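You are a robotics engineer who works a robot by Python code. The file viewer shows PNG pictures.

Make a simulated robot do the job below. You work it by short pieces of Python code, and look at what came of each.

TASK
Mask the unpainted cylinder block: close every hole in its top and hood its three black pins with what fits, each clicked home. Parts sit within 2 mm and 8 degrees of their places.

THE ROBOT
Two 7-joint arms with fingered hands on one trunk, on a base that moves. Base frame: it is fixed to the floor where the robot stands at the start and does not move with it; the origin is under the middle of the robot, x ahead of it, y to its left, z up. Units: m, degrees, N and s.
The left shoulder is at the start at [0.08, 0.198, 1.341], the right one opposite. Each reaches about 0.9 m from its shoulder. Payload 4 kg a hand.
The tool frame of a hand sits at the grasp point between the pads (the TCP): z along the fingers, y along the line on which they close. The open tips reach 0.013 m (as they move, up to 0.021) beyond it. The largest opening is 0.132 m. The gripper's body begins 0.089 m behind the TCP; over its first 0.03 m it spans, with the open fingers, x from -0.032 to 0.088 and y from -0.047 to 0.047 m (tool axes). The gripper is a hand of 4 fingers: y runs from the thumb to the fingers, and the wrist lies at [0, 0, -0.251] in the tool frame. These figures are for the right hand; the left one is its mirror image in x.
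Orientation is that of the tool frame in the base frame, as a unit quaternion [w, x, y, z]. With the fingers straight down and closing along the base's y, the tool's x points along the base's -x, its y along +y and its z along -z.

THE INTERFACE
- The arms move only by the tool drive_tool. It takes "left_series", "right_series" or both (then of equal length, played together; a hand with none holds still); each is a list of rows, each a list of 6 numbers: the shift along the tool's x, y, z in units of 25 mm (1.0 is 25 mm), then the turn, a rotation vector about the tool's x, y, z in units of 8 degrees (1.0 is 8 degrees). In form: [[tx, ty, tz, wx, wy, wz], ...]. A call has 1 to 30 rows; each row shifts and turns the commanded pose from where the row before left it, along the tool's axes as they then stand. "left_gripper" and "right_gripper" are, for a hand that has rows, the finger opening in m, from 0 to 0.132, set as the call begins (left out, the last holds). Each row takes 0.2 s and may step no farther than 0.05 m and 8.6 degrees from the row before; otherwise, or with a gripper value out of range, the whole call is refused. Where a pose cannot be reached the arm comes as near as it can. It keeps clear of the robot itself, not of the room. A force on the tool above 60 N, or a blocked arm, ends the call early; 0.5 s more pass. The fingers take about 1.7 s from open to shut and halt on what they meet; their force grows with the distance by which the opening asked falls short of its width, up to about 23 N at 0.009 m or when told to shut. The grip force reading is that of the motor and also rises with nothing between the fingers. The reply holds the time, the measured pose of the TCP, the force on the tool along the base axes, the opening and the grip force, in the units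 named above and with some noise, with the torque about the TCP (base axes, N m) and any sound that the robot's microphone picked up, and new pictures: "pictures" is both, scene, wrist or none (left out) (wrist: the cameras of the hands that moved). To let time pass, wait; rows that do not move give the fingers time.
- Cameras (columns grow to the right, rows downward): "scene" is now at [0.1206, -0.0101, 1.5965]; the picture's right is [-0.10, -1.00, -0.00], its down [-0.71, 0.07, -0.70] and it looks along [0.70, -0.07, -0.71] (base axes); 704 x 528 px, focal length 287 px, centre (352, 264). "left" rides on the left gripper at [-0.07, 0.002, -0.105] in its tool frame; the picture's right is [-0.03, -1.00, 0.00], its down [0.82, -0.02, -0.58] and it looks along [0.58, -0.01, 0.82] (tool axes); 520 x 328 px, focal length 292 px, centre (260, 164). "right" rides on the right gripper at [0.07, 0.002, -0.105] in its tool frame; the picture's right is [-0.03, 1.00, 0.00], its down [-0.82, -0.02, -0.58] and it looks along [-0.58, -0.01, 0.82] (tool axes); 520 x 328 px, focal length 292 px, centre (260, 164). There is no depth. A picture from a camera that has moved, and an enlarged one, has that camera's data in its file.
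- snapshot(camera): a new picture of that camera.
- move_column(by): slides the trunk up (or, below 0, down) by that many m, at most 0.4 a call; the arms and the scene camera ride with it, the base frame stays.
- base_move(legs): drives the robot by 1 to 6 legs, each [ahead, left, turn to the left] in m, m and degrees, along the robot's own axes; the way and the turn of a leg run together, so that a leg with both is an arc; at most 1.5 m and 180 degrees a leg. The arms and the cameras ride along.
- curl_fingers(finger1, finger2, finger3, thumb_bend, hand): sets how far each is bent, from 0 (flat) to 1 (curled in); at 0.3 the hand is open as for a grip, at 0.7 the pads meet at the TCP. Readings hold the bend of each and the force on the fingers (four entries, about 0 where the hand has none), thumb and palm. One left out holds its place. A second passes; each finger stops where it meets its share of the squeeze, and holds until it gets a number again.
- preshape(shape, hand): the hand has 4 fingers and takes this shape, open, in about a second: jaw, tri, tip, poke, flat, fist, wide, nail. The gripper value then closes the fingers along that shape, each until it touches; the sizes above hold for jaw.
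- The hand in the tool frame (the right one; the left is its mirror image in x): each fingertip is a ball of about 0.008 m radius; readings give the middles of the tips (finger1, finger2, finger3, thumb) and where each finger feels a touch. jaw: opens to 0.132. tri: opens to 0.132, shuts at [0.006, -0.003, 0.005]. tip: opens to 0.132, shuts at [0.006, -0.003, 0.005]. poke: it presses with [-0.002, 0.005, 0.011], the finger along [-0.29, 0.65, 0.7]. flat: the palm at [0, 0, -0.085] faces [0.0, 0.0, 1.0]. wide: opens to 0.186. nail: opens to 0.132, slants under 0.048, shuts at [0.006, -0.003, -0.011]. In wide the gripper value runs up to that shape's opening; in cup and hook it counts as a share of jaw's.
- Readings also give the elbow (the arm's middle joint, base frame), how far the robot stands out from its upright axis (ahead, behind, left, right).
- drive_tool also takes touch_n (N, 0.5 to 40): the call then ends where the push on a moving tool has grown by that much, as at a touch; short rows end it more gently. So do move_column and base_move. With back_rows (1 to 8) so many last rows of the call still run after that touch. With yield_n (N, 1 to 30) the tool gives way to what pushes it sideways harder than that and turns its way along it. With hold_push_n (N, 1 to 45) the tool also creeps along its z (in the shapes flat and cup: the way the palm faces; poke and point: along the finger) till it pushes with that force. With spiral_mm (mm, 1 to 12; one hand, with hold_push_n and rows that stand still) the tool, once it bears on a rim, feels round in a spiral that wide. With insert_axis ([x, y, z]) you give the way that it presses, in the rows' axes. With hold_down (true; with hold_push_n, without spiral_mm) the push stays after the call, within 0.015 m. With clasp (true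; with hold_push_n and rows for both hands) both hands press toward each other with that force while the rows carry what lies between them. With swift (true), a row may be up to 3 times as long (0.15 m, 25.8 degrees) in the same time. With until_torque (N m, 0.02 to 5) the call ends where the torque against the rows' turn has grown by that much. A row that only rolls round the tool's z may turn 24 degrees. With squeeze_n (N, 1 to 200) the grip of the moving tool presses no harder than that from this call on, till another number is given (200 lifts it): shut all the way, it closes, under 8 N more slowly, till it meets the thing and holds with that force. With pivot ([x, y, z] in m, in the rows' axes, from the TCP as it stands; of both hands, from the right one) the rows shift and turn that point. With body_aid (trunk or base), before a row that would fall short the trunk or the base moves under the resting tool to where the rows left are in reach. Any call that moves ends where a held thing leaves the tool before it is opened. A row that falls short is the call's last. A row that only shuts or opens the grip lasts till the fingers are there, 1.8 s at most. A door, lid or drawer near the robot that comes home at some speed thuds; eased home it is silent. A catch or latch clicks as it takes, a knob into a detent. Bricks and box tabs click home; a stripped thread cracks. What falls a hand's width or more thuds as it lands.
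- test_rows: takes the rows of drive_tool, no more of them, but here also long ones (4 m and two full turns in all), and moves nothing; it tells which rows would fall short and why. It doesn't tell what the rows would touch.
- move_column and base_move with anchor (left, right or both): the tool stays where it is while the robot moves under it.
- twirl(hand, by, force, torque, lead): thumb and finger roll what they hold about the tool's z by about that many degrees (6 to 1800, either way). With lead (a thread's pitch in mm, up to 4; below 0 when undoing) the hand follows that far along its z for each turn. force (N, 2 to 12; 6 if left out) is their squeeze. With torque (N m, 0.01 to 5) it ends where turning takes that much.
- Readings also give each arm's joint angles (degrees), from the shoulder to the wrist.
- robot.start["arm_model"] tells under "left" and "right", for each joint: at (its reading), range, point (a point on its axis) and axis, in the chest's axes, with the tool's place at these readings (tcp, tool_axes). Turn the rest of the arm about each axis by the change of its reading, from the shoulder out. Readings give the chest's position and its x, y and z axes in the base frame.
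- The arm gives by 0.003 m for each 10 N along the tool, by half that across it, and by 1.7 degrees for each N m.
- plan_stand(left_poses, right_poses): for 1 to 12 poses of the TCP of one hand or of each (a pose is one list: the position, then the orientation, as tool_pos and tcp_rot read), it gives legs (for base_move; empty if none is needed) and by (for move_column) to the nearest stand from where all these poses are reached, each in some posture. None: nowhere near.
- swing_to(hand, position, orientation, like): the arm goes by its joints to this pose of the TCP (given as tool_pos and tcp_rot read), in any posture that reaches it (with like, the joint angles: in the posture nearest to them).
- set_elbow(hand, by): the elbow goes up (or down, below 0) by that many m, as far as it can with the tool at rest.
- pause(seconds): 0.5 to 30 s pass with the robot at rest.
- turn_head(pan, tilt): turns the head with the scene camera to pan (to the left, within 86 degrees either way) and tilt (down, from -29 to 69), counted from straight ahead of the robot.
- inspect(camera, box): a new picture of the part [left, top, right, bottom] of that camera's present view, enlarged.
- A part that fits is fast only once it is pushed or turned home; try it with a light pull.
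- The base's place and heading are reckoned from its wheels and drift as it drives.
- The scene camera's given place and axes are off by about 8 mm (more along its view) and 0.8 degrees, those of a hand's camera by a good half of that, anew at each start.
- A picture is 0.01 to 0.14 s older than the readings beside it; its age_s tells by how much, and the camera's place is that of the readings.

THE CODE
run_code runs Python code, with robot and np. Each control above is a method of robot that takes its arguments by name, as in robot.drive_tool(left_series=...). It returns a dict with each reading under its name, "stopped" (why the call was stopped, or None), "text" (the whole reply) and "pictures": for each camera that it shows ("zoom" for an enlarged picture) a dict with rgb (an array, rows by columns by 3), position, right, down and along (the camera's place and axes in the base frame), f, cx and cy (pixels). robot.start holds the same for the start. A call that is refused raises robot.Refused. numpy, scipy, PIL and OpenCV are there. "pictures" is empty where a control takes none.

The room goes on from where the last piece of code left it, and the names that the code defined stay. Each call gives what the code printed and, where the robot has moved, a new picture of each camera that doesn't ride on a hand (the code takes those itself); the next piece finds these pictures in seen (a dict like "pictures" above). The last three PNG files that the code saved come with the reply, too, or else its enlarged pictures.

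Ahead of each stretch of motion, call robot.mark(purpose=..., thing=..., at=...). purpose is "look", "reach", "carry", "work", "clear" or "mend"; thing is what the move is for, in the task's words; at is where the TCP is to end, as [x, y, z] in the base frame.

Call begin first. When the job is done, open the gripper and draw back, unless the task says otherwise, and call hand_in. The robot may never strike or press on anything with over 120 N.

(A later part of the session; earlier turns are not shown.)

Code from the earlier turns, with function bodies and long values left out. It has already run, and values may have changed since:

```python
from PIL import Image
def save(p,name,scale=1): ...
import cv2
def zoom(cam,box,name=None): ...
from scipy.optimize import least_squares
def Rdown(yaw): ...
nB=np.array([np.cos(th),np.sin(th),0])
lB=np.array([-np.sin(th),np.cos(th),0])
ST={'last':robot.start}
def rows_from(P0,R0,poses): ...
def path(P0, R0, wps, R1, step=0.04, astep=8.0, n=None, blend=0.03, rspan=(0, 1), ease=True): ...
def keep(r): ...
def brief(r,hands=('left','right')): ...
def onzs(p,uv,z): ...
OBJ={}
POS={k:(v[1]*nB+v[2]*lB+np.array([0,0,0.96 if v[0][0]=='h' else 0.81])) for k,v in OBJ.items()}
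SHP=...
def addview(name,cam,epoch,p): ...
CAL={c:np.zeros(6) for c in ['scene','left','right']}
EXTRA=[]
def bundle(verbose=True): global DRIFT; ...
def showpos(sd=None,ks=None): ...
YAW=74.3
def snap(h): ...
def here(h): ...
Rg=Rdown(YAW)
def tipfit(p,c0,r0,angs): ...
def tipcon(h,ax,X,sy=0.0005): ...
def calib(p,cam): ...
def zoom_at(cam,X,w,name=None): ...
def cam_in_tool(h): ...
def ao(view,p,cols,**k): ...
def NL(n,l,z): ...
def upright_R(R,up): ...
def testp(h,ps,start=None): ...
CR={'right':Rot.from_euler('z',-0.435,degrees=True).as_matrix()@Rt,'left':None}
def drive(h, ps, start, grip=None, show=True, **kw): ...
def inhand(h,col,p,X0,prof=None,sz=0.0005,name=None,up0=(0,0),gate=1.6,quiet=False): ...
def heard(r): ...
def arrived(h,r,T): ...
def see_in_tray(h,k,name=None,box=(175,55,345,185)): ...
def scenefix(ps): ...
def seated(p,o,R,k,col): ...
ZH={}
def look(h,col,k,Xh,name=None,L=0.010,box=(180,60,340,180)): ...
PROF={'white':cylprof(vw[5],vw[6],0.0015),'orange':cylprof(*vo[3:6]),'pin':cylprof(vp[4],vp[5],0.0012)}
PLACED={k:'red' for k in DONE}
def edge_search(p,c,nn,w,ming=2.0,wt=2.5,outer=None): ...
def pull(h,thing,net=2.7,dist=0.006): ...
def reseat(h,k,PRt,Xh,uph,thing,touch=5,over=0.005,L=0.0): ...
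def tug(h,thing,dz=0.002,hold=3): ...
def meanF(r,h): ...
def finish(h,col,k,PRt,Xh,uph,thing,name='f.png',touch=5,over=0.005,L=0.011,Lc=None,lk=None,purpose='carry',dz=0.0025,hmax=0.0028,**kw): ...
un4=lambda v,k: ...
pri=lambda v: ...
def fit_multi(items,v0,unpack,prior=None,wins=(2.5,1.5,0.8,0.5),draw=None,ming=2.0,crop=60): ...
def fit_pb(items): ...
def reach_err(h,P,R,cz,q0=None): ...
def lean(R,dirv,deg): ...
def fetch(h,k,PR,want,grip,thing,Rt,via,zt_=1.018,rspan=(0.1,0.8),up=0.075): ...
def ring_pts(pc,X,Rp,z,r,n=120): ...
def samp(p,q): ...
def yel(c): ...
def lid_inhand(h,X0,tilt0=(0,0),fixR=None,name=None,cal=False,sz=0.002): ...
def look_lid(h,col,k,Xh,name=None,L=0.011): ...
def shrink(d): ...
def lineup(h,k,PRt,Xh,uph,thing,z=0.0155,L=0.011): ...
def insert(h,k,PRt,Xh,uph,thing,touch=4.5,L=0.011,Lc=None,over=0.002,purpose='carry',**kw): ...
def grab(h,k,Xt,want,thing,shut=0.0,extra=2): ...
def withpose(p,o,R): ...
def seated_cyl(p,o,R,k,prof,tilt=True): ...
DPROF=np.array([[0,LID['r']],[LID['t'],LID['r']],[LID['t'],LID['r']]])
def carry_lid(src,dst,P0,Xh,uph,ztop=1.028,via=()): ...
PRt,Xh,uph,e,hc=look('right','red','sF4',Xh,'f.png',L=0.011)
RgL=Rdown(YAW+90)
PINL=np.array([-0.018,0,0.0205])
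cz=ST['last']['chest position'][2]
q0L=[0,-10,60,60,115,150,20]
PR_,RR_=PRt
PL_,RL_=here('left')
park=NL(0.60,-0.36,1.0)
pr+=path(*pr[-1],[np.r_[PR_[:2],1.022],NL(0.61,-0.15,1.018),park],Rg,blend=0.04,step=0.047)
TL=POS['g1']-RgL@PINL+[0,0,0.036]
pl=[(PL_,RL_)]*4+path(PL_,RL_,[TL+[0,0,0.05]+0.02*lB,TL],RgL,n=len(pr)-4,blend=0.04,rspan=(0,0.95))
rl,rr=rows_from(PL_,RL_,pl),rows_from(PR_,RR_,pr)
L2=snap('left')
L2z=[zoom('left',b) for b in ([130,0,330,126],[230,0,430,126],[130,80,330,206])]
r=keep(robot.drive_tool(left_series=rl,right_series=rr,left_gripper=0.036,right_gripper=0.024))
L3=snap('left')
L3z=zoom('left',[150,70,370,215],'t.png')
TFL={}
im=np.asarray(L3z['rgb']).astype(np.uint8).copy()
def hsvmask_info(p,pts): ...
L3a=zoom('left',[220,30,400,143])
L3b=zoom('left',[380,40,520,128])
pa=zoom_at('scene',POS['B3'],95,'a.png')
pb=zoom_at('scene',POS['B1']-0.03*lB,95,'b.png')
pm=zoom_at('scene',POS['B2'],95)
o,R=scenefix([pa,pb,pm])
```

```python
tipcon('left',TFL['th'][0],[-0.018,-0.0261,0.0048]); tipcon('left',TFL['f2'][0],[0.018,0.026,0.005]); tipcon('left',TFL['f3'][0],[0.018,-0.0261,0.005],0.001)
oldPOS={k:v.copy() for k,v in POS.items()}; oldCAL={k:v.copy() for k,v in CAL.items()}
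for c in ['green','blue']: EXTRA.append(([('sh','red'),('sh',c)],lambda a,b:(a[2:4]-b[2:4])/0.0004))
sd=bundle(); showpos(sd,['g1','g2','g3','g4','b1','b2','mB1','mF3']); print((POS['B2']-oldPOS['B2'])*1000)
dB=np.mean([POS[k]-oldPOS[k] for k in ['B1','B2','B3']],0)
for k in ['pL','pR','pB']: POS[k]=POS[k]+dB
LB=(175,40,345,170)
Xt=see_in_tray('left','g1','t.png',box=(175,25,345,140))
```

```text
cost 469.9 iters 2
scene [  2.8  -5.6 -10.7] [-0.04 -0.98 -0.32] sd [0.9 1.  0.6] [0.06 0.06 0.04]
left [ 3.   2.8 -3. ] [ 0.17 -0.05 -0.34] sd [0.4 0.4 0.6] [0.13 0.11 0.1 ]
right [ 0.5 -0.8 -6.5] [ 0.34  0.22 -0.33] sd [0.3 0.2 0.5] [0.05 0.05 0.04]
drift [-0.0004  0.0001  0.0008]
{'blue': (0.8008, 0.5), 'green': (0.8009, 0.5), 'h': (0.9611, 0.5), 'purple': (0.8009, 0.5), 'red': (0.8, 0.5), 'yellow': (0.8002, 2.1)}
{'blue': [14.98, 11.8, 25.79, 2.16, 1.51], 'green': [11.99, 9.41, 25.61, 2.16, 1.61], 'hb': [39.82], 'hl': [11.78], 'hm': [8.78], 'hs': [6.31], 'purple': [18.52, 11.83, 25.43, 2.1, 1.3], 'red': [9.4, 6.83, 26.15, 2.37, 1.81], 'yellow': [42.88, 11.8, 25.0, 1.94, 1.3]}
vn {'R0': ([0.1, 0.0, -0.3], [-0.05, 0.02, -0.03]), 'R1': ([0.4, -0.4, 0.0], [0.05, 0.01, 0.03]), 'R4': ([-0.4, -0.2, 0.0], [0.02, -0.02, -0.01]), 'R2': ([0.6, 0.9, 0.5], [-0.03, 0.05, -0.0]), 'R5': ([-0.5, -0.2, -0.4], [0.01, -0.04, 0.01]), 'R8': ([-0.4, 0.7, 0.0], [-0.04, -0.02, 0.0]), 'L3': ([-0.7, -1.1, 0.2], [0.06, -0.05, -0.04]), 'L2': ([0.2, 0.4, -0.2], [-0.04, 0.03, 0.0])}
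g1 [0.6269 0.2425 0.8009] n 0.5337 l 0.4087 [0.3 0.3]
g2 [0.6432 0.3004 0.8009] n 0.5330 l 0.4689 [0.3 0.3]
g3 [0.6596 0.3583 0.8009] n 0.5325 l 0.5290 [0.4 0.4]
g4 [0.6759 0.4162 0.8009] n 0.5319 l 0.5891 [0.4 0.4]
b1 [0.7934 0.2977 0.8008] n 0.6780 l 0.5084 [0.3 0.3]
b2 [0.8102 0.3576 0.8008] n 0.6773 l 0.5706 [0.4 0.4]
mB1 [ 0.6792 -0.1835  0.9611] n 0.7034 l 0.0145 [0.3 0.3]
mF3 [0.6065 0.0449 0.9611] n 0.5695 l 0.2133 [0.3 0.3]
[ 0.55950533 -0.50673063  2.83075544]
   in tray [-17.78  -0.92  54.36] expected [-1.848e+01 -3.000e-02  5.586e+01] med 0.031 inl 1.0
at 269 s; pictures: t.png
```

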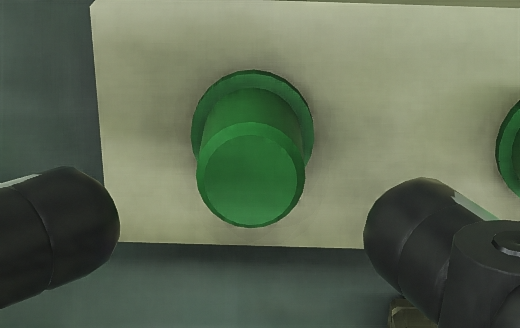

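```python
LBOX=(170,35,350,175); ZL=1.03
def descend(h,k,Xt,want,Rt,thing,grip=None):
    R=here(h)[1]; Ptrue=POS[k]-R@Xt; T=POS[k]-Rt@np.array(want); Ps=Ptrue+shrink(T-Ptrue); CR[h]=R
    ps=[(Ps+(T-Ps)*np.array([f1,f1,f2]),Rt) for f1,f2 in [(0.7,0.22),(1,0.58),(1,0.86),(1,1)]]
    robot.mark(purpose='reach',thing=thing,at=T.tolist())
    r=drive(h,ps,(Ps,R),grip=grip,show=False); arrived(h,r,T)
def carry_left(dst,P0,Xh,uph,thing):
    h='left'; Rt=upright_R(RgL,uph); T=POS[dst]+[0,0,0.021]-Rt@Xh; CR[h]=here(h)[1]
    wps=[P0+[0,0,0.09],NL((T@nB+P0@nB)/2+0.01,0.385,ZL),np.r_[T[:2],ZL-0.002]]
    ps=[(P0+[0,0,0.004],CR[h]),(P0+[0,0,0.015],CR[h]),(P0+[0,0,0.035],CR[h])]
    ps+=path(*ps[-1],wps,Rt,blend=0.05,step=0.047,rspan=(0.1,0.8))
    ps+=[(T+[0,0,0.013],Rt),(T+[0,0,0.004],Rt),(T,Rt)]
    cz=ST['last']['chest position'][2]; bad=[round(float(reach_err(h,P,R,cz,q0L))) for P,R in ps]
    t=testp(h,ps); print(len(ps),t,max(bad)); assert 'every row' in t
    robot.mark(purpose='carry',thing=thing,at=T.tolist())
    r=drive(h,ps,(P0,CR[h]),show=False); arrived(h,r,T); return r
def lookL(h,col,k,Xh,name=None,L=0.011): return look(h,col,k,Xh,name,L,box=LBOX)
def grip_and_carry(src,dst,thing):
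    col=OBJ[src][0]
    Xt=see_in_tray('left',src,'s.png',box=LBOX); zz=float(np.clip(Xt[2],0.0195,0.0215))
    P0=grab('left',src,Xt,[-0.018,0,zz],thing,extra=3); ZH['left']=zz-0.0005
    Xh,uph=inhand('left',col,zoom('left',LBOX),[-0.018,0,ZH['left']],sz=0.0004,name='f.png')
    assert abs(Xh[0]+0.018)<0.003 and uph[2]<-0.99
    carry_left(dst,P0,Xh,uph,thing)
    return lookL('left',col,dst,Xh,'t.png')
descend('left','g1',Xt,PINL,RgL,'green plug',grip=0.032)
Xt=see_in_tray('left','g1','s.png',box=LBOX); zz=float(np.clip(Xt[2],0.0195,0.0215))
P,R=here('left'); Rc=CR['left']; d=R@(Xt-[-0.018,0,zz]); P0=POS['g1']-R@Xt+d; d=d-shrink(d)
r=drive('left',[(P+d,Rc)]*5,(P,Rc),grip=0.0,squeeze_n=16,show=False); print(r['left_finger forces'],r['left_ft_force'],r['left_fingertips']); ZH['left']=zz-0.0005
Xh,uph=inhand('left','green',zoom('left',LBOX),[-0.018,0,ZH['left']],sz=0.0004,name='f.png')
assert abs(Xh[0]+0.018)<0.003 and uph[2]<-0.99
carry_left('mB1',P0,Xh,uph,'green plug')
PRt,Xh,uph,e,hc=lookL('left','green','mB1',Xh,'t.png'); save(snap('left'),'L.png',2)
```

```text
t 269.7 None [] miss [0.5 1.  1.1] F [-0.8, -1.3, -0.1] ff [0.0, 0.0, 0.0, 0.1, 0.1, 0.0] g 0.1 []
   in tray [-17.98   0.31  21.47] expected [-18.19   1.12  21.68] med 0.036 inl 0.99
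[12.2, 0.0, 0.0, 0.1, 12.5, 0.0] [-0.1, -0.8, -0.2] [[-0.0182, 0.0149, 0.0051], [0.0183, 0.005, 0.0043], [0.0172, -0.0048, 0.0049], [-0.0176, -0.0131, 0.0049]]
   in hand [-17.31   1.14  20.97] tilt [ 0.03 -2.08] med 0.039 inl 0.92
20 every row is in reach 0
   t 277.1 None [] miss [ 1.6 -0.2  1.5] F [-0.6, 0.0, 0.1] ff [12.7, 0.1, 0.1, 0.0, 12.8, 0.1] g 15.5 []
   in hand [-16.69   1.06  20.99] tilt [-0.04 -1.77] med 0.043 inl 0.78
   fix mm [-0.93 -0.57 -0.42] sd [0.32 0.32 0.17] deg [-0.15 -0.05 -0.01] {'mB1': 0.09, 'mB2': 0.13, 'sB1': 0.14, 'sB2': 0.11}
   stem end - hole mm [ 1.56 -1.44 11.12] collar height 22.12 lean deg [-0.59  0.41]
at 277 s; pictures: scene, f.png, t.png, L.png
```

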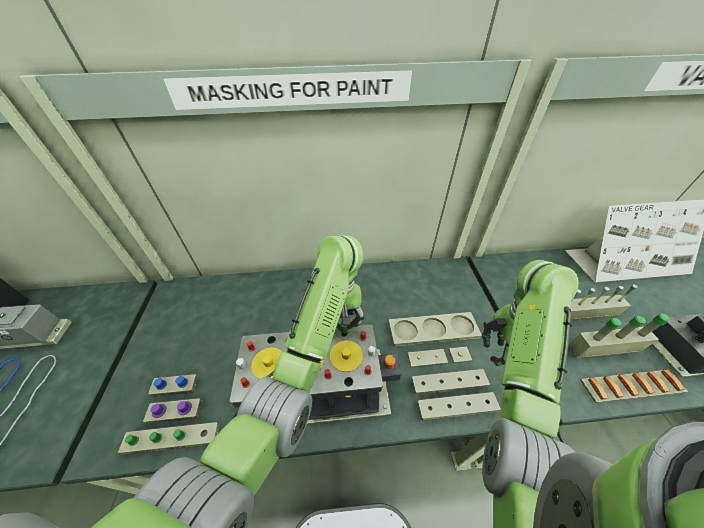

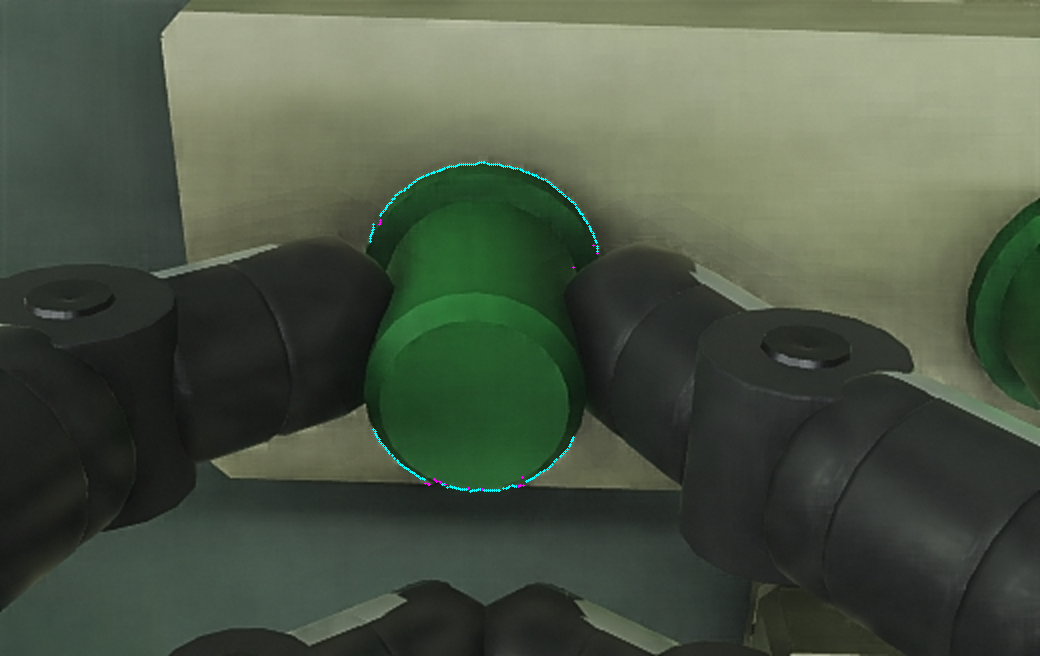

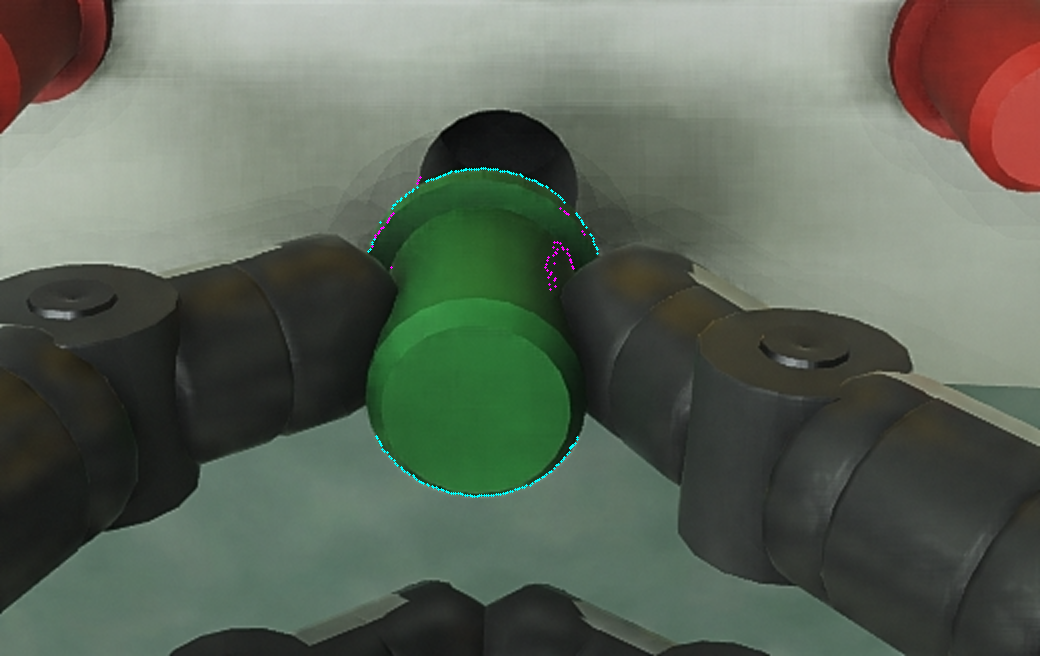

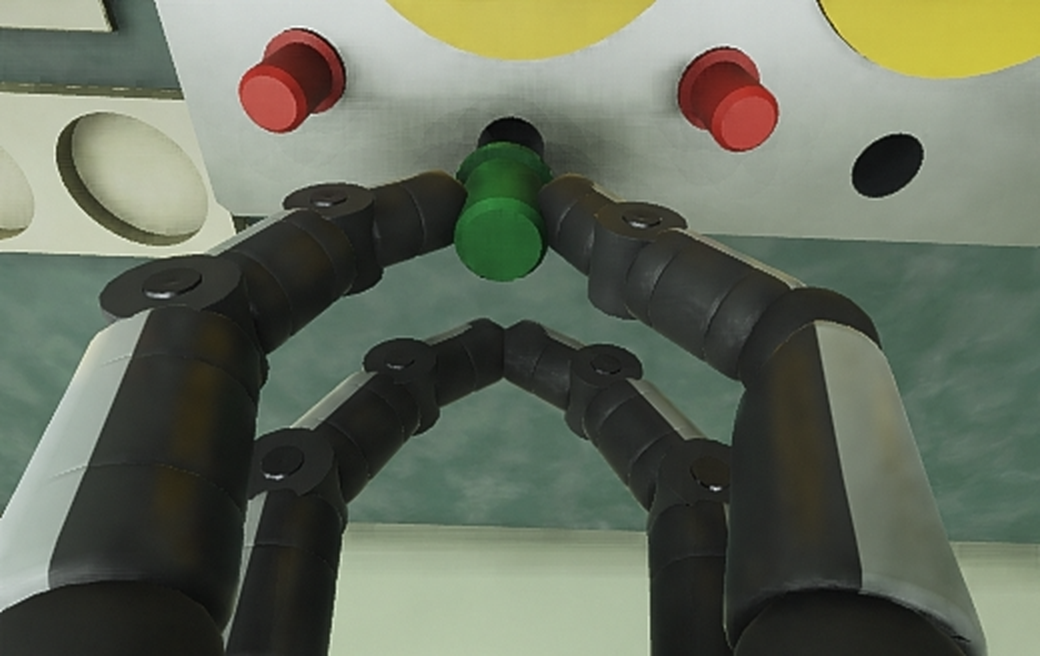

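```python
PRt=finish('left','green','mB1',PRt,Xh,uph,'green plug',lk=lookL,dz=0.0022,touch=6.5,over=0.007)
def fetch_left(k,PR,release,grip,thing):
    h='left'; P0,R0_=PR; CR[h]=R0_; T=POS[k]-RgL@PINL; Tu=T+[0,0,0.034]
    ps=[(P0,R0_),(P0+[0,0,0.012],R0_),(P0+[0,0,0.03],R0_)]
    ps+=path(*ps[-1],[np.r_[P0[:2],1.024],NL((T@nB+P0@nB)/2+0.01,0.39,1.02),Tu+[0,0,0.04],Tu],RgL,blend=0.045,step=0.047,rspan=(0.1,0.8))
    t=testp(h,ps[1:]+[(T,RgL)]); print(len(ps),t); assert 'every row' in t
    robot.mark(purpose='reach',thing=thing,at=T.tolist())
    r=drive(h,ps,(P0,R0_),grip=release,show=False); arrived(h,r,Tu); assert not heard(r)
    Xt=see_in_tray(h,k,box=(165,20,355,150)); descend(h,k,Xt,PINL,RgL,thing,grip=grip)
fetch_left('b1',PRt,0.026,0.036,'blue plug')
PRt,Xh,uph,e,hc=grip_and_carry('b1','mF1','blue plug'); save(snap('left'),'L.png',2)
Sb=zoom_at('scene',POS['b1'],70,'s.png')
```

```text
stem end - hole mm [ 1.56 -1.44 11.12] collar height 22.12 lean deg [-0.59  0.41]
   in hand [-16.69   1.1   20.98] tilt [-0.18 -1.76] med 0.052 inl 0.68
   fix mm [-0.73 -0.69 -0.38] sd [0.3  0.33 0.16] deg [-0.15 -0.05 -0.05] {'mB1': 0.08, 'mB2': 0.12, 'sB1': 0.16, 'sB2': 0.11}
   stem end - hole mm [ 1.04 -0.81  4.38] collar height 15.38 lean deg [-0.5   0.44]
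   insert t 280.5 13 rows; stopped in row 11  ['heard: snap'] F [2.9, -1.6, -0.1] ff [14.0, 0.0, 0.1, 0.0, 13.4, 0.0]
   in hand [-16.64   1.12  20.96] tilt [ 0.27 -3.32] med 0.042 inl 0.76
   fix mm [ 0.21 -1.43 -0.57] sd [0.27 0.28 0.15] deg [ 0.01  0.06 -0.09] {'mB2': 0.11, 'sB1': 0.12, 'sB2': 0.12}
   stem end - hole mm [ 1.400e-01  1.000e-02 -1.185e+01] collar height -0.85 lean deg [ 0.92 -0.45]
   tug t 281.3 None [] F [3.5, -1.1, -4.2] ['left_mean force: [3.09, -2.17, -3.9]']
   in hand [-16.71   1.32  20.97] tilt [ 0.12 -2.56] med 0.051 inl 0.7
   fix mm [-1.79 -0.7   0.67] sd [0.28 0.27 0.16] deg [-0.07  0.07 -0.09] {'mB2': 0.14, 'sB1': 0.12, 'sB2': 0.12}
   stem end - hole mm [  0.15  -0.06 -11.24] collar height -0.24 lean deg [0.18 0.  ]
17 every row is in reach
   t 286.4 None [] miss [-2.8  3.6  5. ] F [1.0, 0.4, -0.7] ff [0.1, 0.0, 0.0, 0.0, 0.0, 0.0] g 0.2 []
   in tray [-13.77   2.69  59.6 ] expected [-14.18   2.87  59.55] med 0.051 inl 0.97
   t 288.2 None [] miss [ 0.4 -0.1 -1.8] F [0.4, 0.0, -0.7] ff [0.0, 0.0, 0.1, 0.0, 0.1, 0.0] g 0.1 []
   in tray [-19.13  -0.34  18.18] expected [-18.31   0.02  18.72] med 0.048 inl 0.97
   grip t 289.7 None ff [0.4, 0.1, 0.1, 0.0, 0.3, 0.0] F [-1.1, -1.0, -0.4] []
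   in hand [-18.28  -0.08  18.97] tilt [-0.02  0.88] med 0.043 inl 0.95
21 every row is in reach 0
   t 295.0 None [] miss [ 1.5 -0.4  1.4] F [-0.5, 0.6, -0.6] ff [13.5, 0.1, 0.1, 0.0, 13.5, 0.1] g 16.0 []
   in hand [-17.1   -0.29  19.01] tilt [-0.19 -0.37] med 0.046 inl 0.79
   fix mm [-0.66 -0.97 -0.63] sd [0.09 0.14 0.15] deg [0.05 0.06 0.05] {'mF1': 0.06, 'mF2': 0.14, 'mB3': 0.1, 'mB1': 0.11}
   stem end - hole mm [ 1.79 -1.41 10.54] collar height 21.53 lean deg [1.12 0.05]
at 295 s; pictures: scene, t.png, L.png, s.png
```

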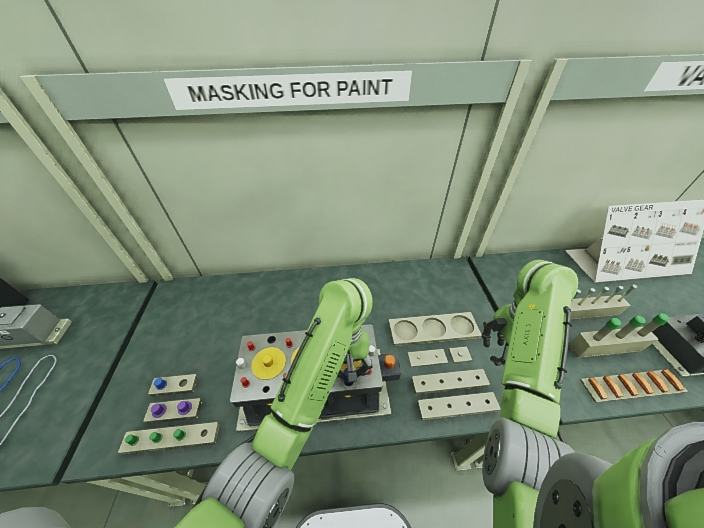

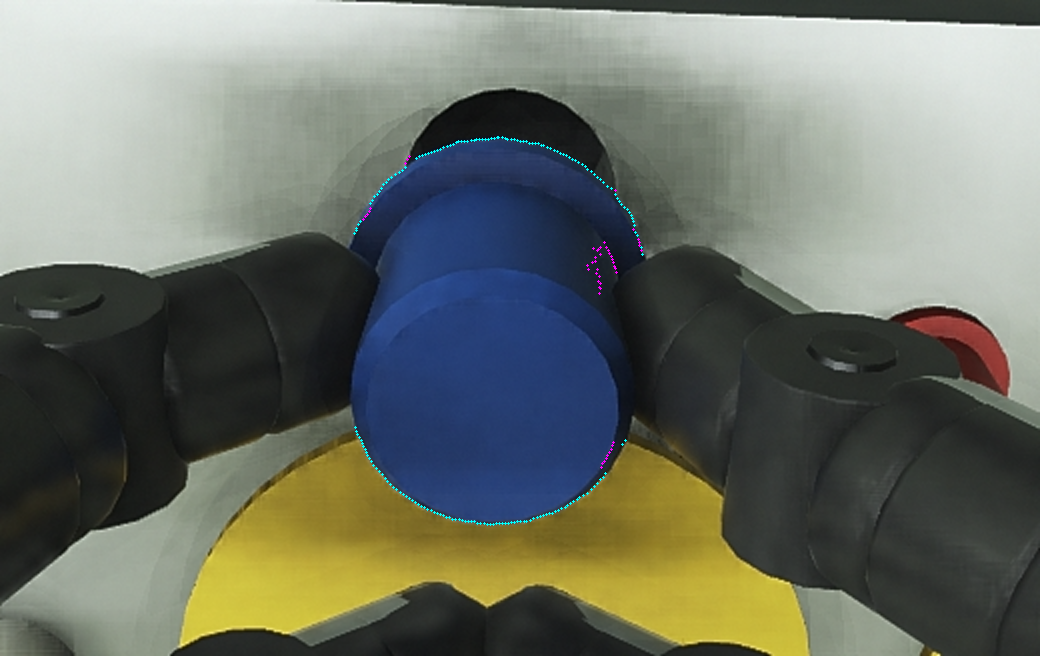

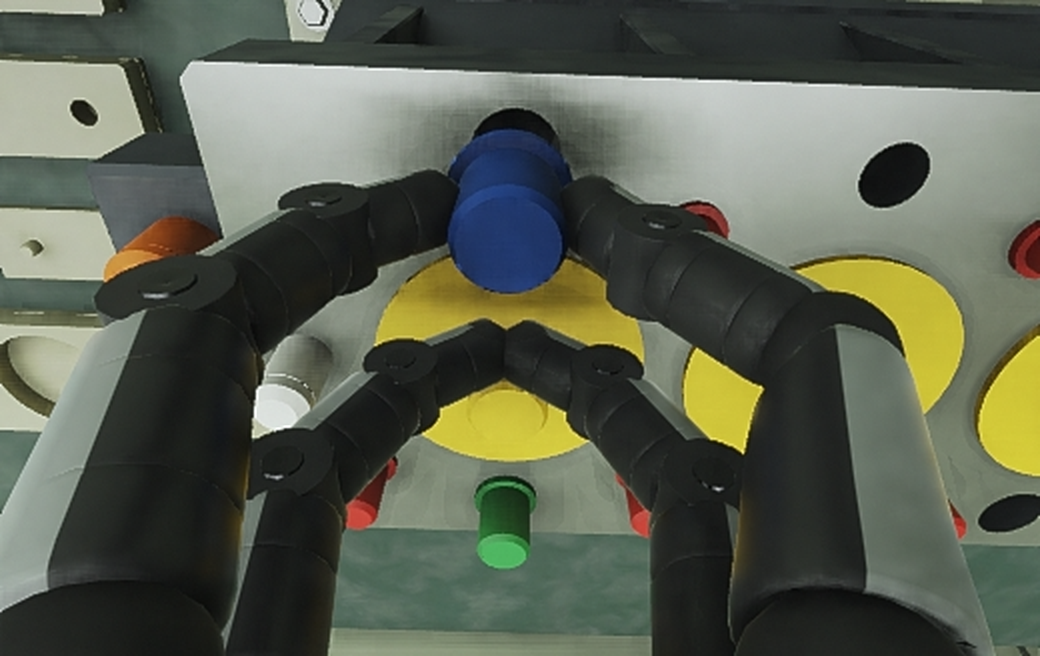

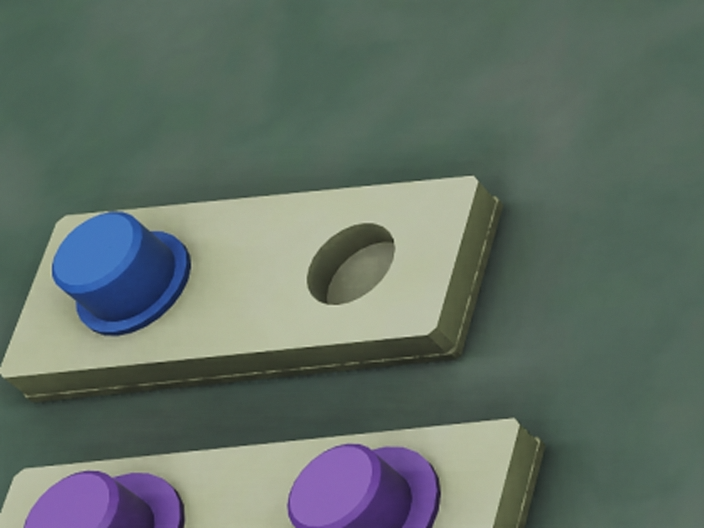

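```python
def socket(k,r0):
    p=zoom_at('scene',POS[k],50); pc=calib(p,'scene'); X=POS[k].copy()
    for w in [4,2,1]:
        c,nn=ring_pts(pc,X,np.eye(3),0,r0); q,ok=edge_search(p,c,nn,w*pc['f']/950); Y=onzs(pc,q[ok],X[2])[:,:2]
        v=least_squares(lambda v:(np.linalg.norm(Y-v[:2],axis=1)-v[2])*1000,[*X[:2],r0],x_scale=0.001,loss='cauchy',f_scale=0.3).x; X[:2]=v[:2]; r0=v[2]
    print(k,'socket dia %.1f'%(r0*2000))
socket('b1',0.012); socket('g1',0.009); socket('r2',0.0065); print({k:round(SHP[k][0]*2000,1) for k in ['hs','hm','hl']})
PRt=finish('left','blue','mF1',PRt,Xh,uph,'blue plug',lk=lookL,dz=0.002,touch=6.5,over=0.007)
```

```text
b1 socket dia 24.4
g1 socket dia 18.5
r2 socket dia 13.5
{'hs': np.float64(12.6), 'hm': np.float64(17.6), 'hl': np.float64(23.6)}
   stem end - hole mm [ 1.79 -1.41 10.54] collar height 21.53 lean deg [1.12 0.05]
   in hand [-17.08  -0.25  19.  ] tilt [-0.27 -0.34] med 0.045 inl 0.8
   fix mm [-1.64 -0.87 -0.51] sd [0.08 0.14 0.14] deg [-0.   -0.07  0.14] {'mF1': 0.06, 'mF2': 0.15, 'mB3': 0.11, 'mB1': 0.12}
   stem end - hole mm [ 1.45 -0.87  5.52] collar height 16.52 lean deg [ 0.01 -0.03]
   insert t 298.6 13 rows; stopped in row 12  ['heard: snap'] F [-1.1, 0.7, 1.9] ff [15.4, 0.0, 0.0, 0.1, 15.1, 0.1]
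   in hand [-17.02  -0.3   18.97] tilt [-0.11 -1.14] med 0.052 inl 0.84
   fix mm [-0.32 -0.04 -0.32] sd [0.1  0.18 0.14] deg [-0.12  0.09 -0.02] {'mF2': 0.11, 'mB3': 0.04, 'sB1': 0.13, 'mB1': 0.12}
   stem end - hole mm [ -0.07  -0.02 -11.48] collar height -0.48 lean deg [ 0.88 -0.42]
   tug t 299.5 None [] F [2.7, -2.2, -3.4] ['left_mean force: [2.57, -2.29, -2.99]']
   in hand [-16.66  -0.1   18.95] tilt [-0.23 -0.27] med 0.052 inl 0.83
   fix mm [-0.75 -0.89 -0.17] sd [0.1  0.16 0.13] deg [-0.15  0.03  0.06] {'mF2': 0.13, 'mB3': 0.05, 'sB1': 0.16, 'sB2': 0.17, 'mB1': 0.11}
   stem end - hole mm [ 6.000e-02  1.000e-02 -1.105e+01] collar height -0.05 lean deg [-0.09 -0.04]
at 300 s; pictures: scene, f.png
```

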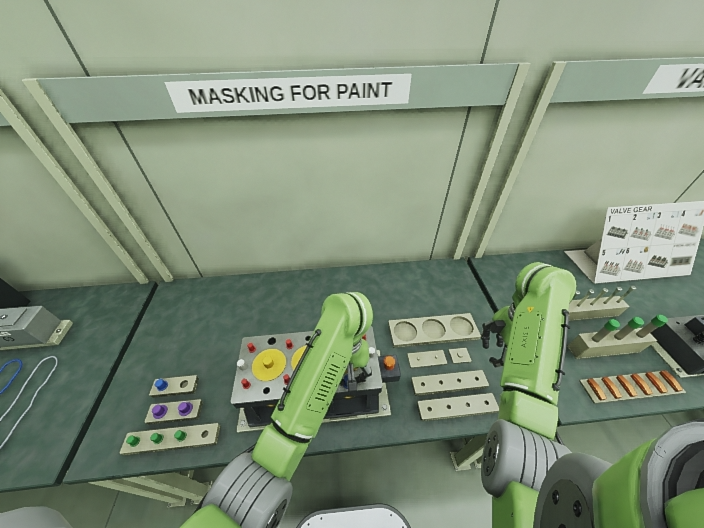

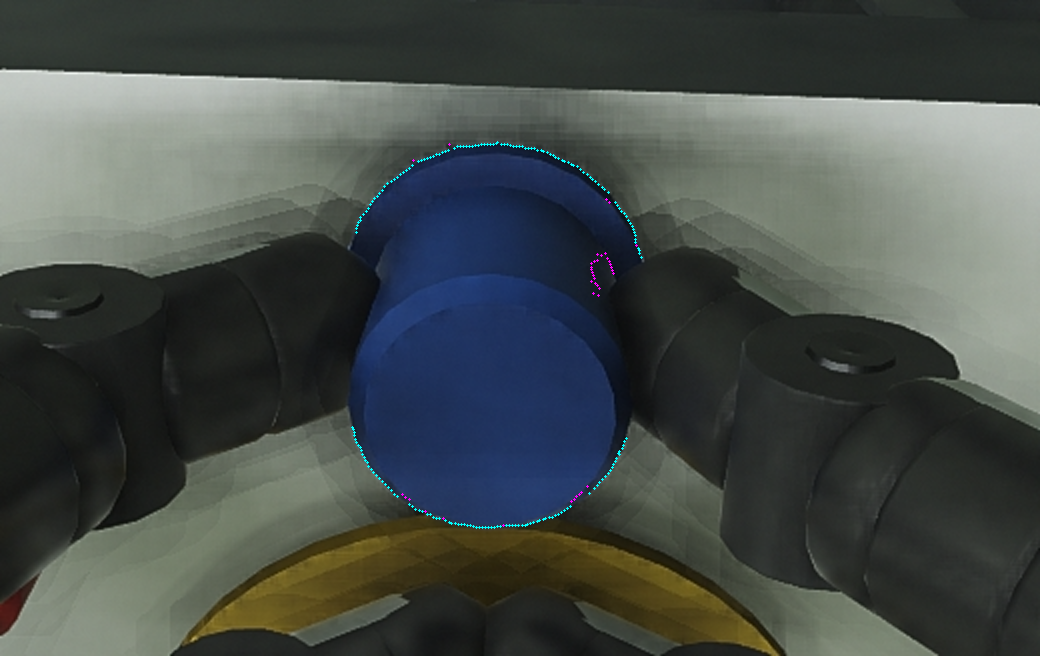

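```python
PINL=np.array([-0.0184,0,0.021])
def grip_and_carry(src,dst,thing):
    col=OBJ[src][0]
    Xt=see_in_tray('left',src,'s.png',box=LBOX); zz=float(np.clip(Xt[2],0.020,0.022))
    P0=grab('left',src,Xt,[-0.0184,0,zz],thing,extra=3); ZH['left']=zz-0.0007
    Xh,uph=inhand('left',col,zoom('left',LBOX),[-0.018,0,ZH['left']],sz=0.0004,name='f.png')
    assert abs(Xh[0]+0.018)<0.003 and uph[2]<-0.99
    r=carry_left(dst,P0,Xh,uph,thing); assert not heard(r)
    return lookL('left',col,dst,Xh,'t.png')
for src,dst,rel in [('g2','mB2',0.029),('g3','mF2',0.026)]:
    fetch_left(src,PRt,rel,0.032,'green plug')
    PRt,Xh,uph,e,hc=grip_and_carry(src,dst,'green plug')
    assert np.linalg.norm(e[:2])<0.007 and hc>0.0155
    PRt=finish('left','green',dst,PRt,Xh,uph,'green plug',lk=lookL,dz=0.002,touch=6.5,over=0.007)
```

```text
17 every row is in reach
   t 305.1 None [] miss [0.8 3.5 1.8] F [-0.3, -0.4, 0.2] ff [0.0, 0.1, 0.1, 0.1, 0.0, 0.1] g 0.0 []
   in tray [-17.97   3.63  55.64] expected [-18.11   3.75  56.87] med 0.038 inl 1.0
   t 306.8 None [] miss [ 0.3 -0.8 -0.8] F [0.2, -0.1, 0.2] ff [0.1, 0.0, 0.1, 0.0, 0.1, 0.0] g 0.1 []
   in tray [-19.6   -0.65  20.01] expected [-18.88  -0.78  20.22] med 0.03 inl 0.99
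   grip t 308.9 None ff [2.4, 0.0, 0.1, 0.0, 2.5, 0.1] F [-0.5, 0.5, 0.0] []
   in hand [-20.    -0.36  19.39] tilt [-0.03  1.24] med 0.036 inl 0.84
18 every row is in reach 0
   t 313.9 None [] miss [-2.5 -0.2  1.2] F [-0.8, -0.7, 0.2] ff [13.5, 0.0, 0.1, 0.0, 13.6, 0.0] g 16.1 []
   in hand [-20.34  -0.34  19.36] tilt [-0.59  0.39] med 0.058 inl 0.67
   fix mm [ 0.47 -2.69 -0.38] sd [0.29 0.22 0.12] deg [-0.01 -0.03 -0.02] {'mB2': 0.11, 'mB3': 0.14, 'sB3': 0.11, 'sB2': 0.09, 'mB1': 0.13}
   stem end - hole mm [-2.35 -3.1  10.75] collar height 21.74 lean deg [0.75 0.49]
   stem end - hole mm [-2.35 -3.1  10.75] collar height 21.74 lean deg [0.75 0.49]
   in hand [-20.36  -0.32  19.36] tilt [-0.62  0.33] med 0.065 inl 0.65
   fix mm [-0.88 -0.73 -0.4 ] sd [0.27 0.22 0.12] deg [-0.01 -0.   -0.02] {'mB2': 0.11, 'mB3': 0.14, 'sB3': 0.1, 'sB2': 0.1, 'mB1': 0.14}
   stem end - hole mm [ 0.06 -0.85  3.31] collar height 14.31 lean deg [0.85 0.63]
   insert t 317.3 12 rows; stopped in row 11  ['heard: snap'] F [-0.8, -1.1, 0.4] ff [14.8, 0.1, 0.0, 0.0, 13.7, 0.0]
   in hand [-20.18  -0.1   19.32] tilt [0.31 1.12] med 0.037 inl 0.75
   fix mm [-1.87 -1.27 -0.35] sd [0.26 0.23 0.12] deg [-0.01  0.08 -0.01] {'mB3': 0.11, 'sB3': 0.11, 'sB2': 0.11, 'mB1': 0.12}
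   stem end - hole mm [  0.06   0.04 -10.96] collar height 0.04 lean deg [ 0.01 -0.12]
   tug t 318.1 None [] F [1.4, -1.2, -3.5] ['left_mean force: [0.18, -1.97, -2.31]']
   in hand [-20.17   0.13  19.34] tilt [0.27 1.49] med 0.048 inl 0.69
   fix mm [-1.86 -1.27 -0.36] sd [0.26 0.23 0.12] deg [-0.01  0.09 -0.01] {'mB3': 0.11, 'sB3': 0.11, 'sB2': 0.11, 'mB1': 0.12}
   stem end - hole mm [  0.05   0.03 -10.55] collar height 0.45 lean deg [-0.36  0.05]
16 every row is in reach
   t 323.4 None [] miss [2.  2.2 4.9] F [-0.8, -0.1, 0.7] ff [0.0, 0.0, 0.1, 0.0, 0.0, 0.0] g 0.0 []
   in tray [-20.38   2.45  59.19] expected [-19.71   2.91  59.88] med 0.037 inl 1.0
   t 324.6 None [] miss [ 1.6  1.4 -0.9] F [0.0, -1.2, 0.4] ff [0.0, 0.1, 0.0, 0.0, 0.0, 0.0] g 0.0 []
   in tray [-19.65   0.82  20.23] expected [-19.54   1.82  20.1 ] med 0.045 inl 0.98
   grip t 326.6 None ff [13.7, 0.0, 0.1, 0.0, 13.4, 0.0] F [-0.6, 0.1, -0.2] []
   in hand [-19.39  -0.29  19.55] tilt [-1.32  0.14] med 0.028 inl 0.9
19 every row is in reach 0
   t 331.5 None [] miss [ 1.1 -2.5  1.2] F [-0.4, 0.4, -0.3] ff [13.4, 0.0, 0.0, 0.0, 13.4, 0.0] g 15.7 []
   in hand [-19.34  -0.44  19.57] tilt [-1.02  0.07] med 0.046 inl 0.72
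   fix mm [-1.14 -0.79 -1.4 ] sd [0.15 0.23 0.11] deg [-0.07 -0.06  0.07] {'mF2': 0.08, 'mF3': 0.1, 'mF1': 0.16, 'mB2': 0.11}
   stem end - hole mm [ 0.26 -3.19  9.74] collar height 20.74 lean deg [-0.29 -0.36]
   stem end - hole mm [ 0.26 -3.19  9.74] collar height 20.74 lean deg [-0.29 -0.36]
   in hand [-19.4   -0.18  19.58] tilt [-0.51  0.09] med 0.049 inl 0.75
   fix mm [-0.94 -1.59 -0.22] sd [0.14 0.28 0.11] deg [-0.11  0.01 -0.  ] {'mF2': 0.08, 'mF3': 0.13, 'mF1': 0.17, 'mB2': 0.11}
   stem end - hole mm [ 0.27 -0.36  3.49] collar height 14.49 lean deg [-0.41 -0.71]
   insert t 334.9 12 rows; stopped in row 10  ['heard: snap'] F [2.4, -3.1, 0.0] ff [15.4, 0.1, 0.0, 0.1, 14.1, 0.0]
   in hand [-19.01   0.55  19.55] tilt [-1.13 -0.22] med 0.061 inl 0.66
   fix mm [-0.89  0.11  0.11] sd [0.16 0.42 0.12] deg [-0.22  0.04 -0.21] {'mF3': 0.11, 'mF1': 0.12, 'mB2': 0.15}
   stem end - hole mm [  0.16   0.21 -11.06] collar height -0.06 lean deg [0.11 0.07]
   tug t 335.8 None [] F [2.5, -2.9, -3.6] ['left_mean force: [2.83, -2.73, -3.38]']
   in hand [-19.08   0.66  19.58] tilt [-1.16  0.19] med 0.058 inl 0.7
   fix mm [-0.94  0.29  0.11] sd [0.14 0.37 0.11] deg [-0.27  0.02 -0.22] {'mF3': 0.1, 'sB3': 0.16, 'mF1': 0.13, 'mB2': 0.16}
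   stem end - hole mm [  0.17   0.28 -10.6 ] collar height 0.4 lean deg [-0.35  0.27]
at 336 s; pictures: scene, s.png, t.png, f.png
```

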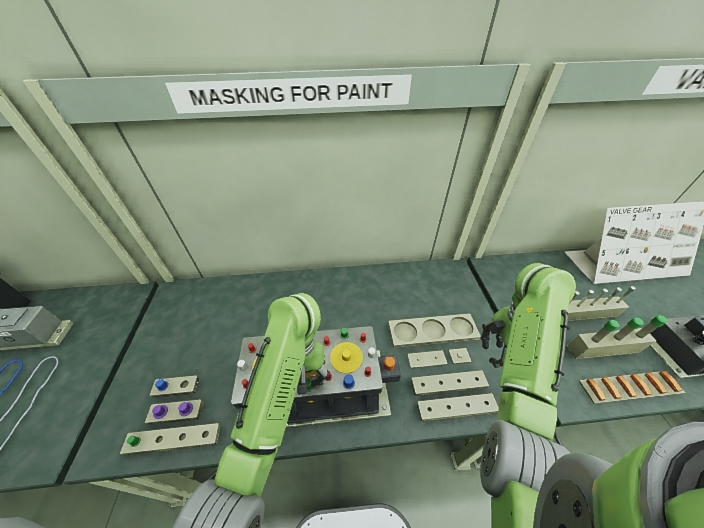

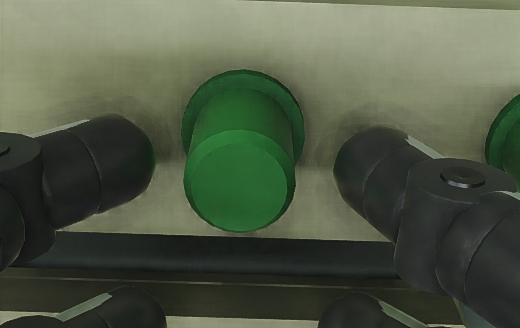

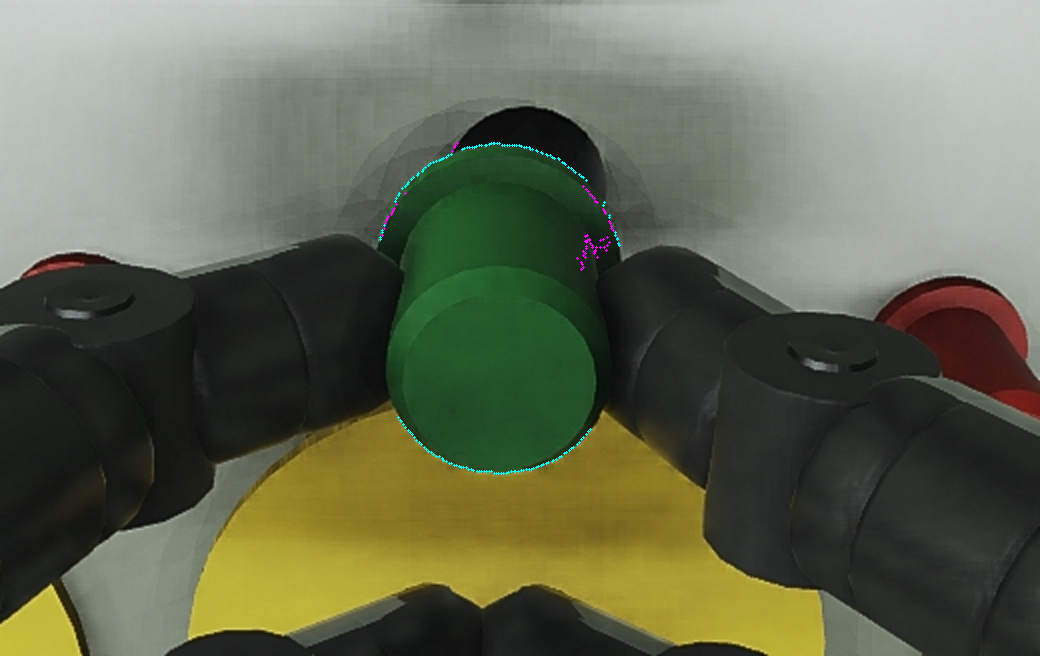

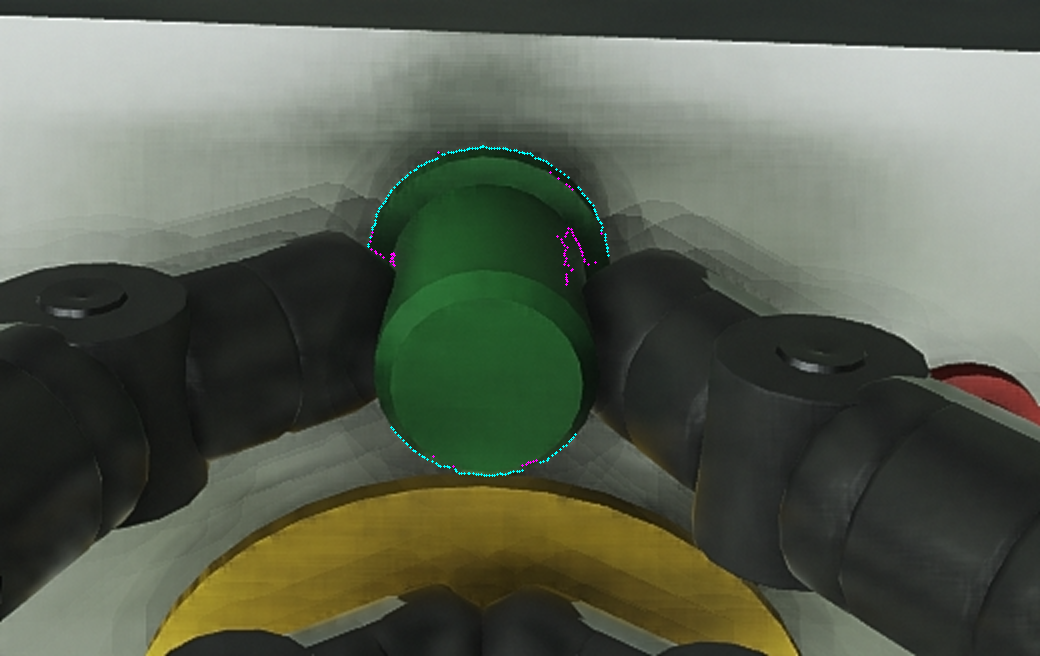

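```python
print(ST['last']['chest position'])
for src,dst,rel,g,col in [('b2','mB3',0.026,0.036,'blue'),('g4','mF3',0.029,0.032,'green')]:
    fetch_left(src,PRt,rel,g,col+' plug')
    PRt,Xh,uph,e,hc=grip_and_carry(src,dst,col+' plug')
    assert np.linalg.norm(e[:2])<0.007 and hc>0.0155
    PRt=finish('left',col,dst,PRt,Xh,uph,col+' plug',lk=lookL,dz=0.002,touch=6.5,over=0.007)
```

```text
[0.1701, -0.0103, 1.4067]
16 every row is in reach
   t 340.9 None [] miss [1.2 3.9 3.1] F [0.0, 0.7, 0.1] ff [0.0, 0.0, 0.0, 0.0, 0.0, 0.0] g 0.1 []
   in tray [-18.51   4.32  58.54] expected [-18.19   4.91  58.16] med 0.048 inl 0.99
   t 342.2 None [] miss [-0.2  1.6  3.3] F [-0.3, -0.1, 0.0] ff [0.1, 0.0, 0.0, 0.1, 0.0, 0.0] g 0.1 []
   in tray [-17.86   1.59  22.21] expected [-17.82   1.43  24.26] med 0.05 inl 0.93
   grip t 344.3 None ff [14.2, 0.0, 0.0, 0.1, 14.4, 0.0] F [-0.5, -0.1, 0.4] []
   in hand [-17.9    1.3   21.29] tilt [0.79 0.56] med 0.045 inl 0.87
17 every row is in reach 0
   t 347.9 None [] miss [-0.4 -2.   2.2] F [-0.4, 0.1, 0.3] ff [14.0, 0.0, 0.1, 0.0, 14.2, 0.0] g 15.8 []
   in hand [-17.49   1.33  21.29] tilt [ 0.28 -0.34] med 0.051 inl 0.81
   fix mm [-0.5  -0.96 -1.68] sd [0.43 0.3  0.17] deg [-0.01 -0.18 -0.  ] {'mB3': 0.09, 'sB3': 0.08, 'sB4': 0.16, 'mB2': 0.19}
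   stem end - hole mm [-0.21 -3.01 10.7 ] collar height 21.7 lean deg [0.77 0.03]
   stem end - hole mm [-0.21 -3.01 10.7 ] collar height 21.7 lean deg [0.77 0.03]
   in hand [-16.78   1.46  21.3 ] tilt [0.74 0.11] med 0.041 inl 0.85
   fix mm [-0.38 -1.12 -0.36] sd [0.43 0.29 0.17] deg [-0.03 -0.22  0.04] {'mB3': 0.08, 'sB3': 0.08, 'sB4': 0.17, 'mB2': 0.13}
   stem end - hole mm [ 0.87 -0.62  4.64] collar height 15.64 lean deg [ 0.17 -0.27]
   insert t 351.5 13 rows; stopped in row 11  ['heard: snap'] F [3.1, -1.0, 1.2] ff [13.8, 0.1, 0.1, 0.1, 14.5, 0.0]
   in hand [-16.52   1.74  21.28] tilt [0.8  0.52] med 0.045 inl 0.88
   fix mm [-1.1  -1.64 -0.65] sd [0.3  0.28 0.16] deg [-0.    0.05  0.05] {'sB3': 0.12, 'sB4': 0.1, 'mB2': 0.15}
   stem end - hole mm [  0.1   -0.05 -11.35] collar height -0.35 lean deg [ 0.04 -0.12]
   tug t 352.8 None [] F [3.6, 0.9, -2.2] ['left_mean force: [3.9, 0.73, -1.92]']
   in hand [-16.43   1.54  21.3 ] tilt [0.76 0.86] med 0.039 inl 0.89
   fix mm [-1.06 -1.56 -0.68] sd [0.29 0.29 0.16] deg [-0.04  0.04  0.04] {'sB3': 0.12, 'sB4': 0.09, 'mB2': 0.13}
   stem end - hole mm [  0.13  -0.06 -11.03] collar height -0.03 lean deg [-0.35  0.01]
15 every row is in reach
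   t 357.5 None [] miss [1.2 2.4 1.4] F [-0.5, 0.0, 0.0] ff [0.0, 0.0, 0.0, 0.1, 0.0, 0.0] g 0.0 []
   in tray [-19.22   1.84  55.86] expected [-19.04   2.55  56.35] med 0.038 inl 1.0
   t 359.3 None [] miss [ 0.1  0.4 -1. ] F [0.0, -0.7, 0.8] ff [0.0, 0.1, 0.0, 0.0, 0.0, 0.0] g 0.1 []
   in tray [-18.47   0.34  19.46] expected [-18.26   0.42  20.09] med 0.041 inl 1.0
   grip t 361.0 None ff [11.4, 0.0, 0.0, 0.0, 11.4, 0.0] F [0.1, -0.4, -0.4] []
   in hand [-17.49  -0.35  19.3 ] tilt [-0.75 -0.3 ] med 0.033 inl 0.89
17 every row is in reach 0
   t 365.4 None [] miss [ 0.2 -2.2  0.2] F [-0.9, 0.2, -0.4] ff [14.0, 0.1, 0.0, 0.0, 14.0, 0.1] g 16.3 []
   in hand [-1.694e+01  1.000e-02  1.932e+01] tilt [-0.48 -0.37] med 0.062 inl 0.65
   fix mm [-0.01 -0.03 -0.1 ] sd [0.14 0.53 0.35] deg [ 0.2   0.01 -0.09] {'mF3': 0.09, 'mF2': 0.17, 'mB3': 0.17}
   stem end - hole mm [ 0.57 -2.45 10.02] collar height 21.02 lean deg [-0.02 -0.29]
   stem end - hole mm [ 0.57 -2.45 10.02] collar height 21.02 lean deg [-0.02 -0.29]
   in hand [-16.94  -0.02  19.31] tilt [-0.38 -0.37] med 0.053 inl 0.67
   fix mm [-0.82 -0.47  0.1 ] sd [0.14 0.31 0.26] deg [ 0.07  0.01 -0.14] {'mF3': 0.07, 'sB3': 0.12, 'mF2': 0.19, 'mB3': 0.19}
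   stem end - hole mm [-0.15 -1.81  4.7 ] collar height 15.7 lean deg [-0.08 -0.21]
   insert t 369.0 13 rows; stopped in row 12  ['heard: snap'] F [0.9, 0.3, 3.3] ff [14.6, 0.0, 0.0, 0.0, 15.6, 0.0]
   in hand [-16.88   0.06  19.29] tilt [-0.4  -1.08] med 0.061 inl 0.62
   fix mm [-1.65 -1.14 -0.07] sd [0.46 0.54 0.51] deg [-0.01  0.05  0.  ] {'sB3': 0.13, 'mB3': 0.14}
   stem end - hole mm [ -0.08   0.04 -11.34] collar height -0.34 lean deg [ 0.7 -0.4]
   tug t 369.8 None [] F [-1.4, -0.5, -2.5] ['left_mean force: [-0.09, -0.1, -2.57]']
   in hand [-17.03   0.1   19.3 ] tilt [-0.46 -0.63] med 0.043 inl 0.74
   fix mm [-4.51  1.79 -3.74] sd [0.68 0.89 0.92] deg [-1.01 -0.96 -0.15] {'sB3': 0.25, 'B3': 0.4, 'mB3': 0.42}
   stem end - hole mm [ -0.59   0.41 -13.29] collar height -2.3 lean deg [-0.73  0.86]
at 370 s; pictures: scene, s.png, t.png, f.png
```

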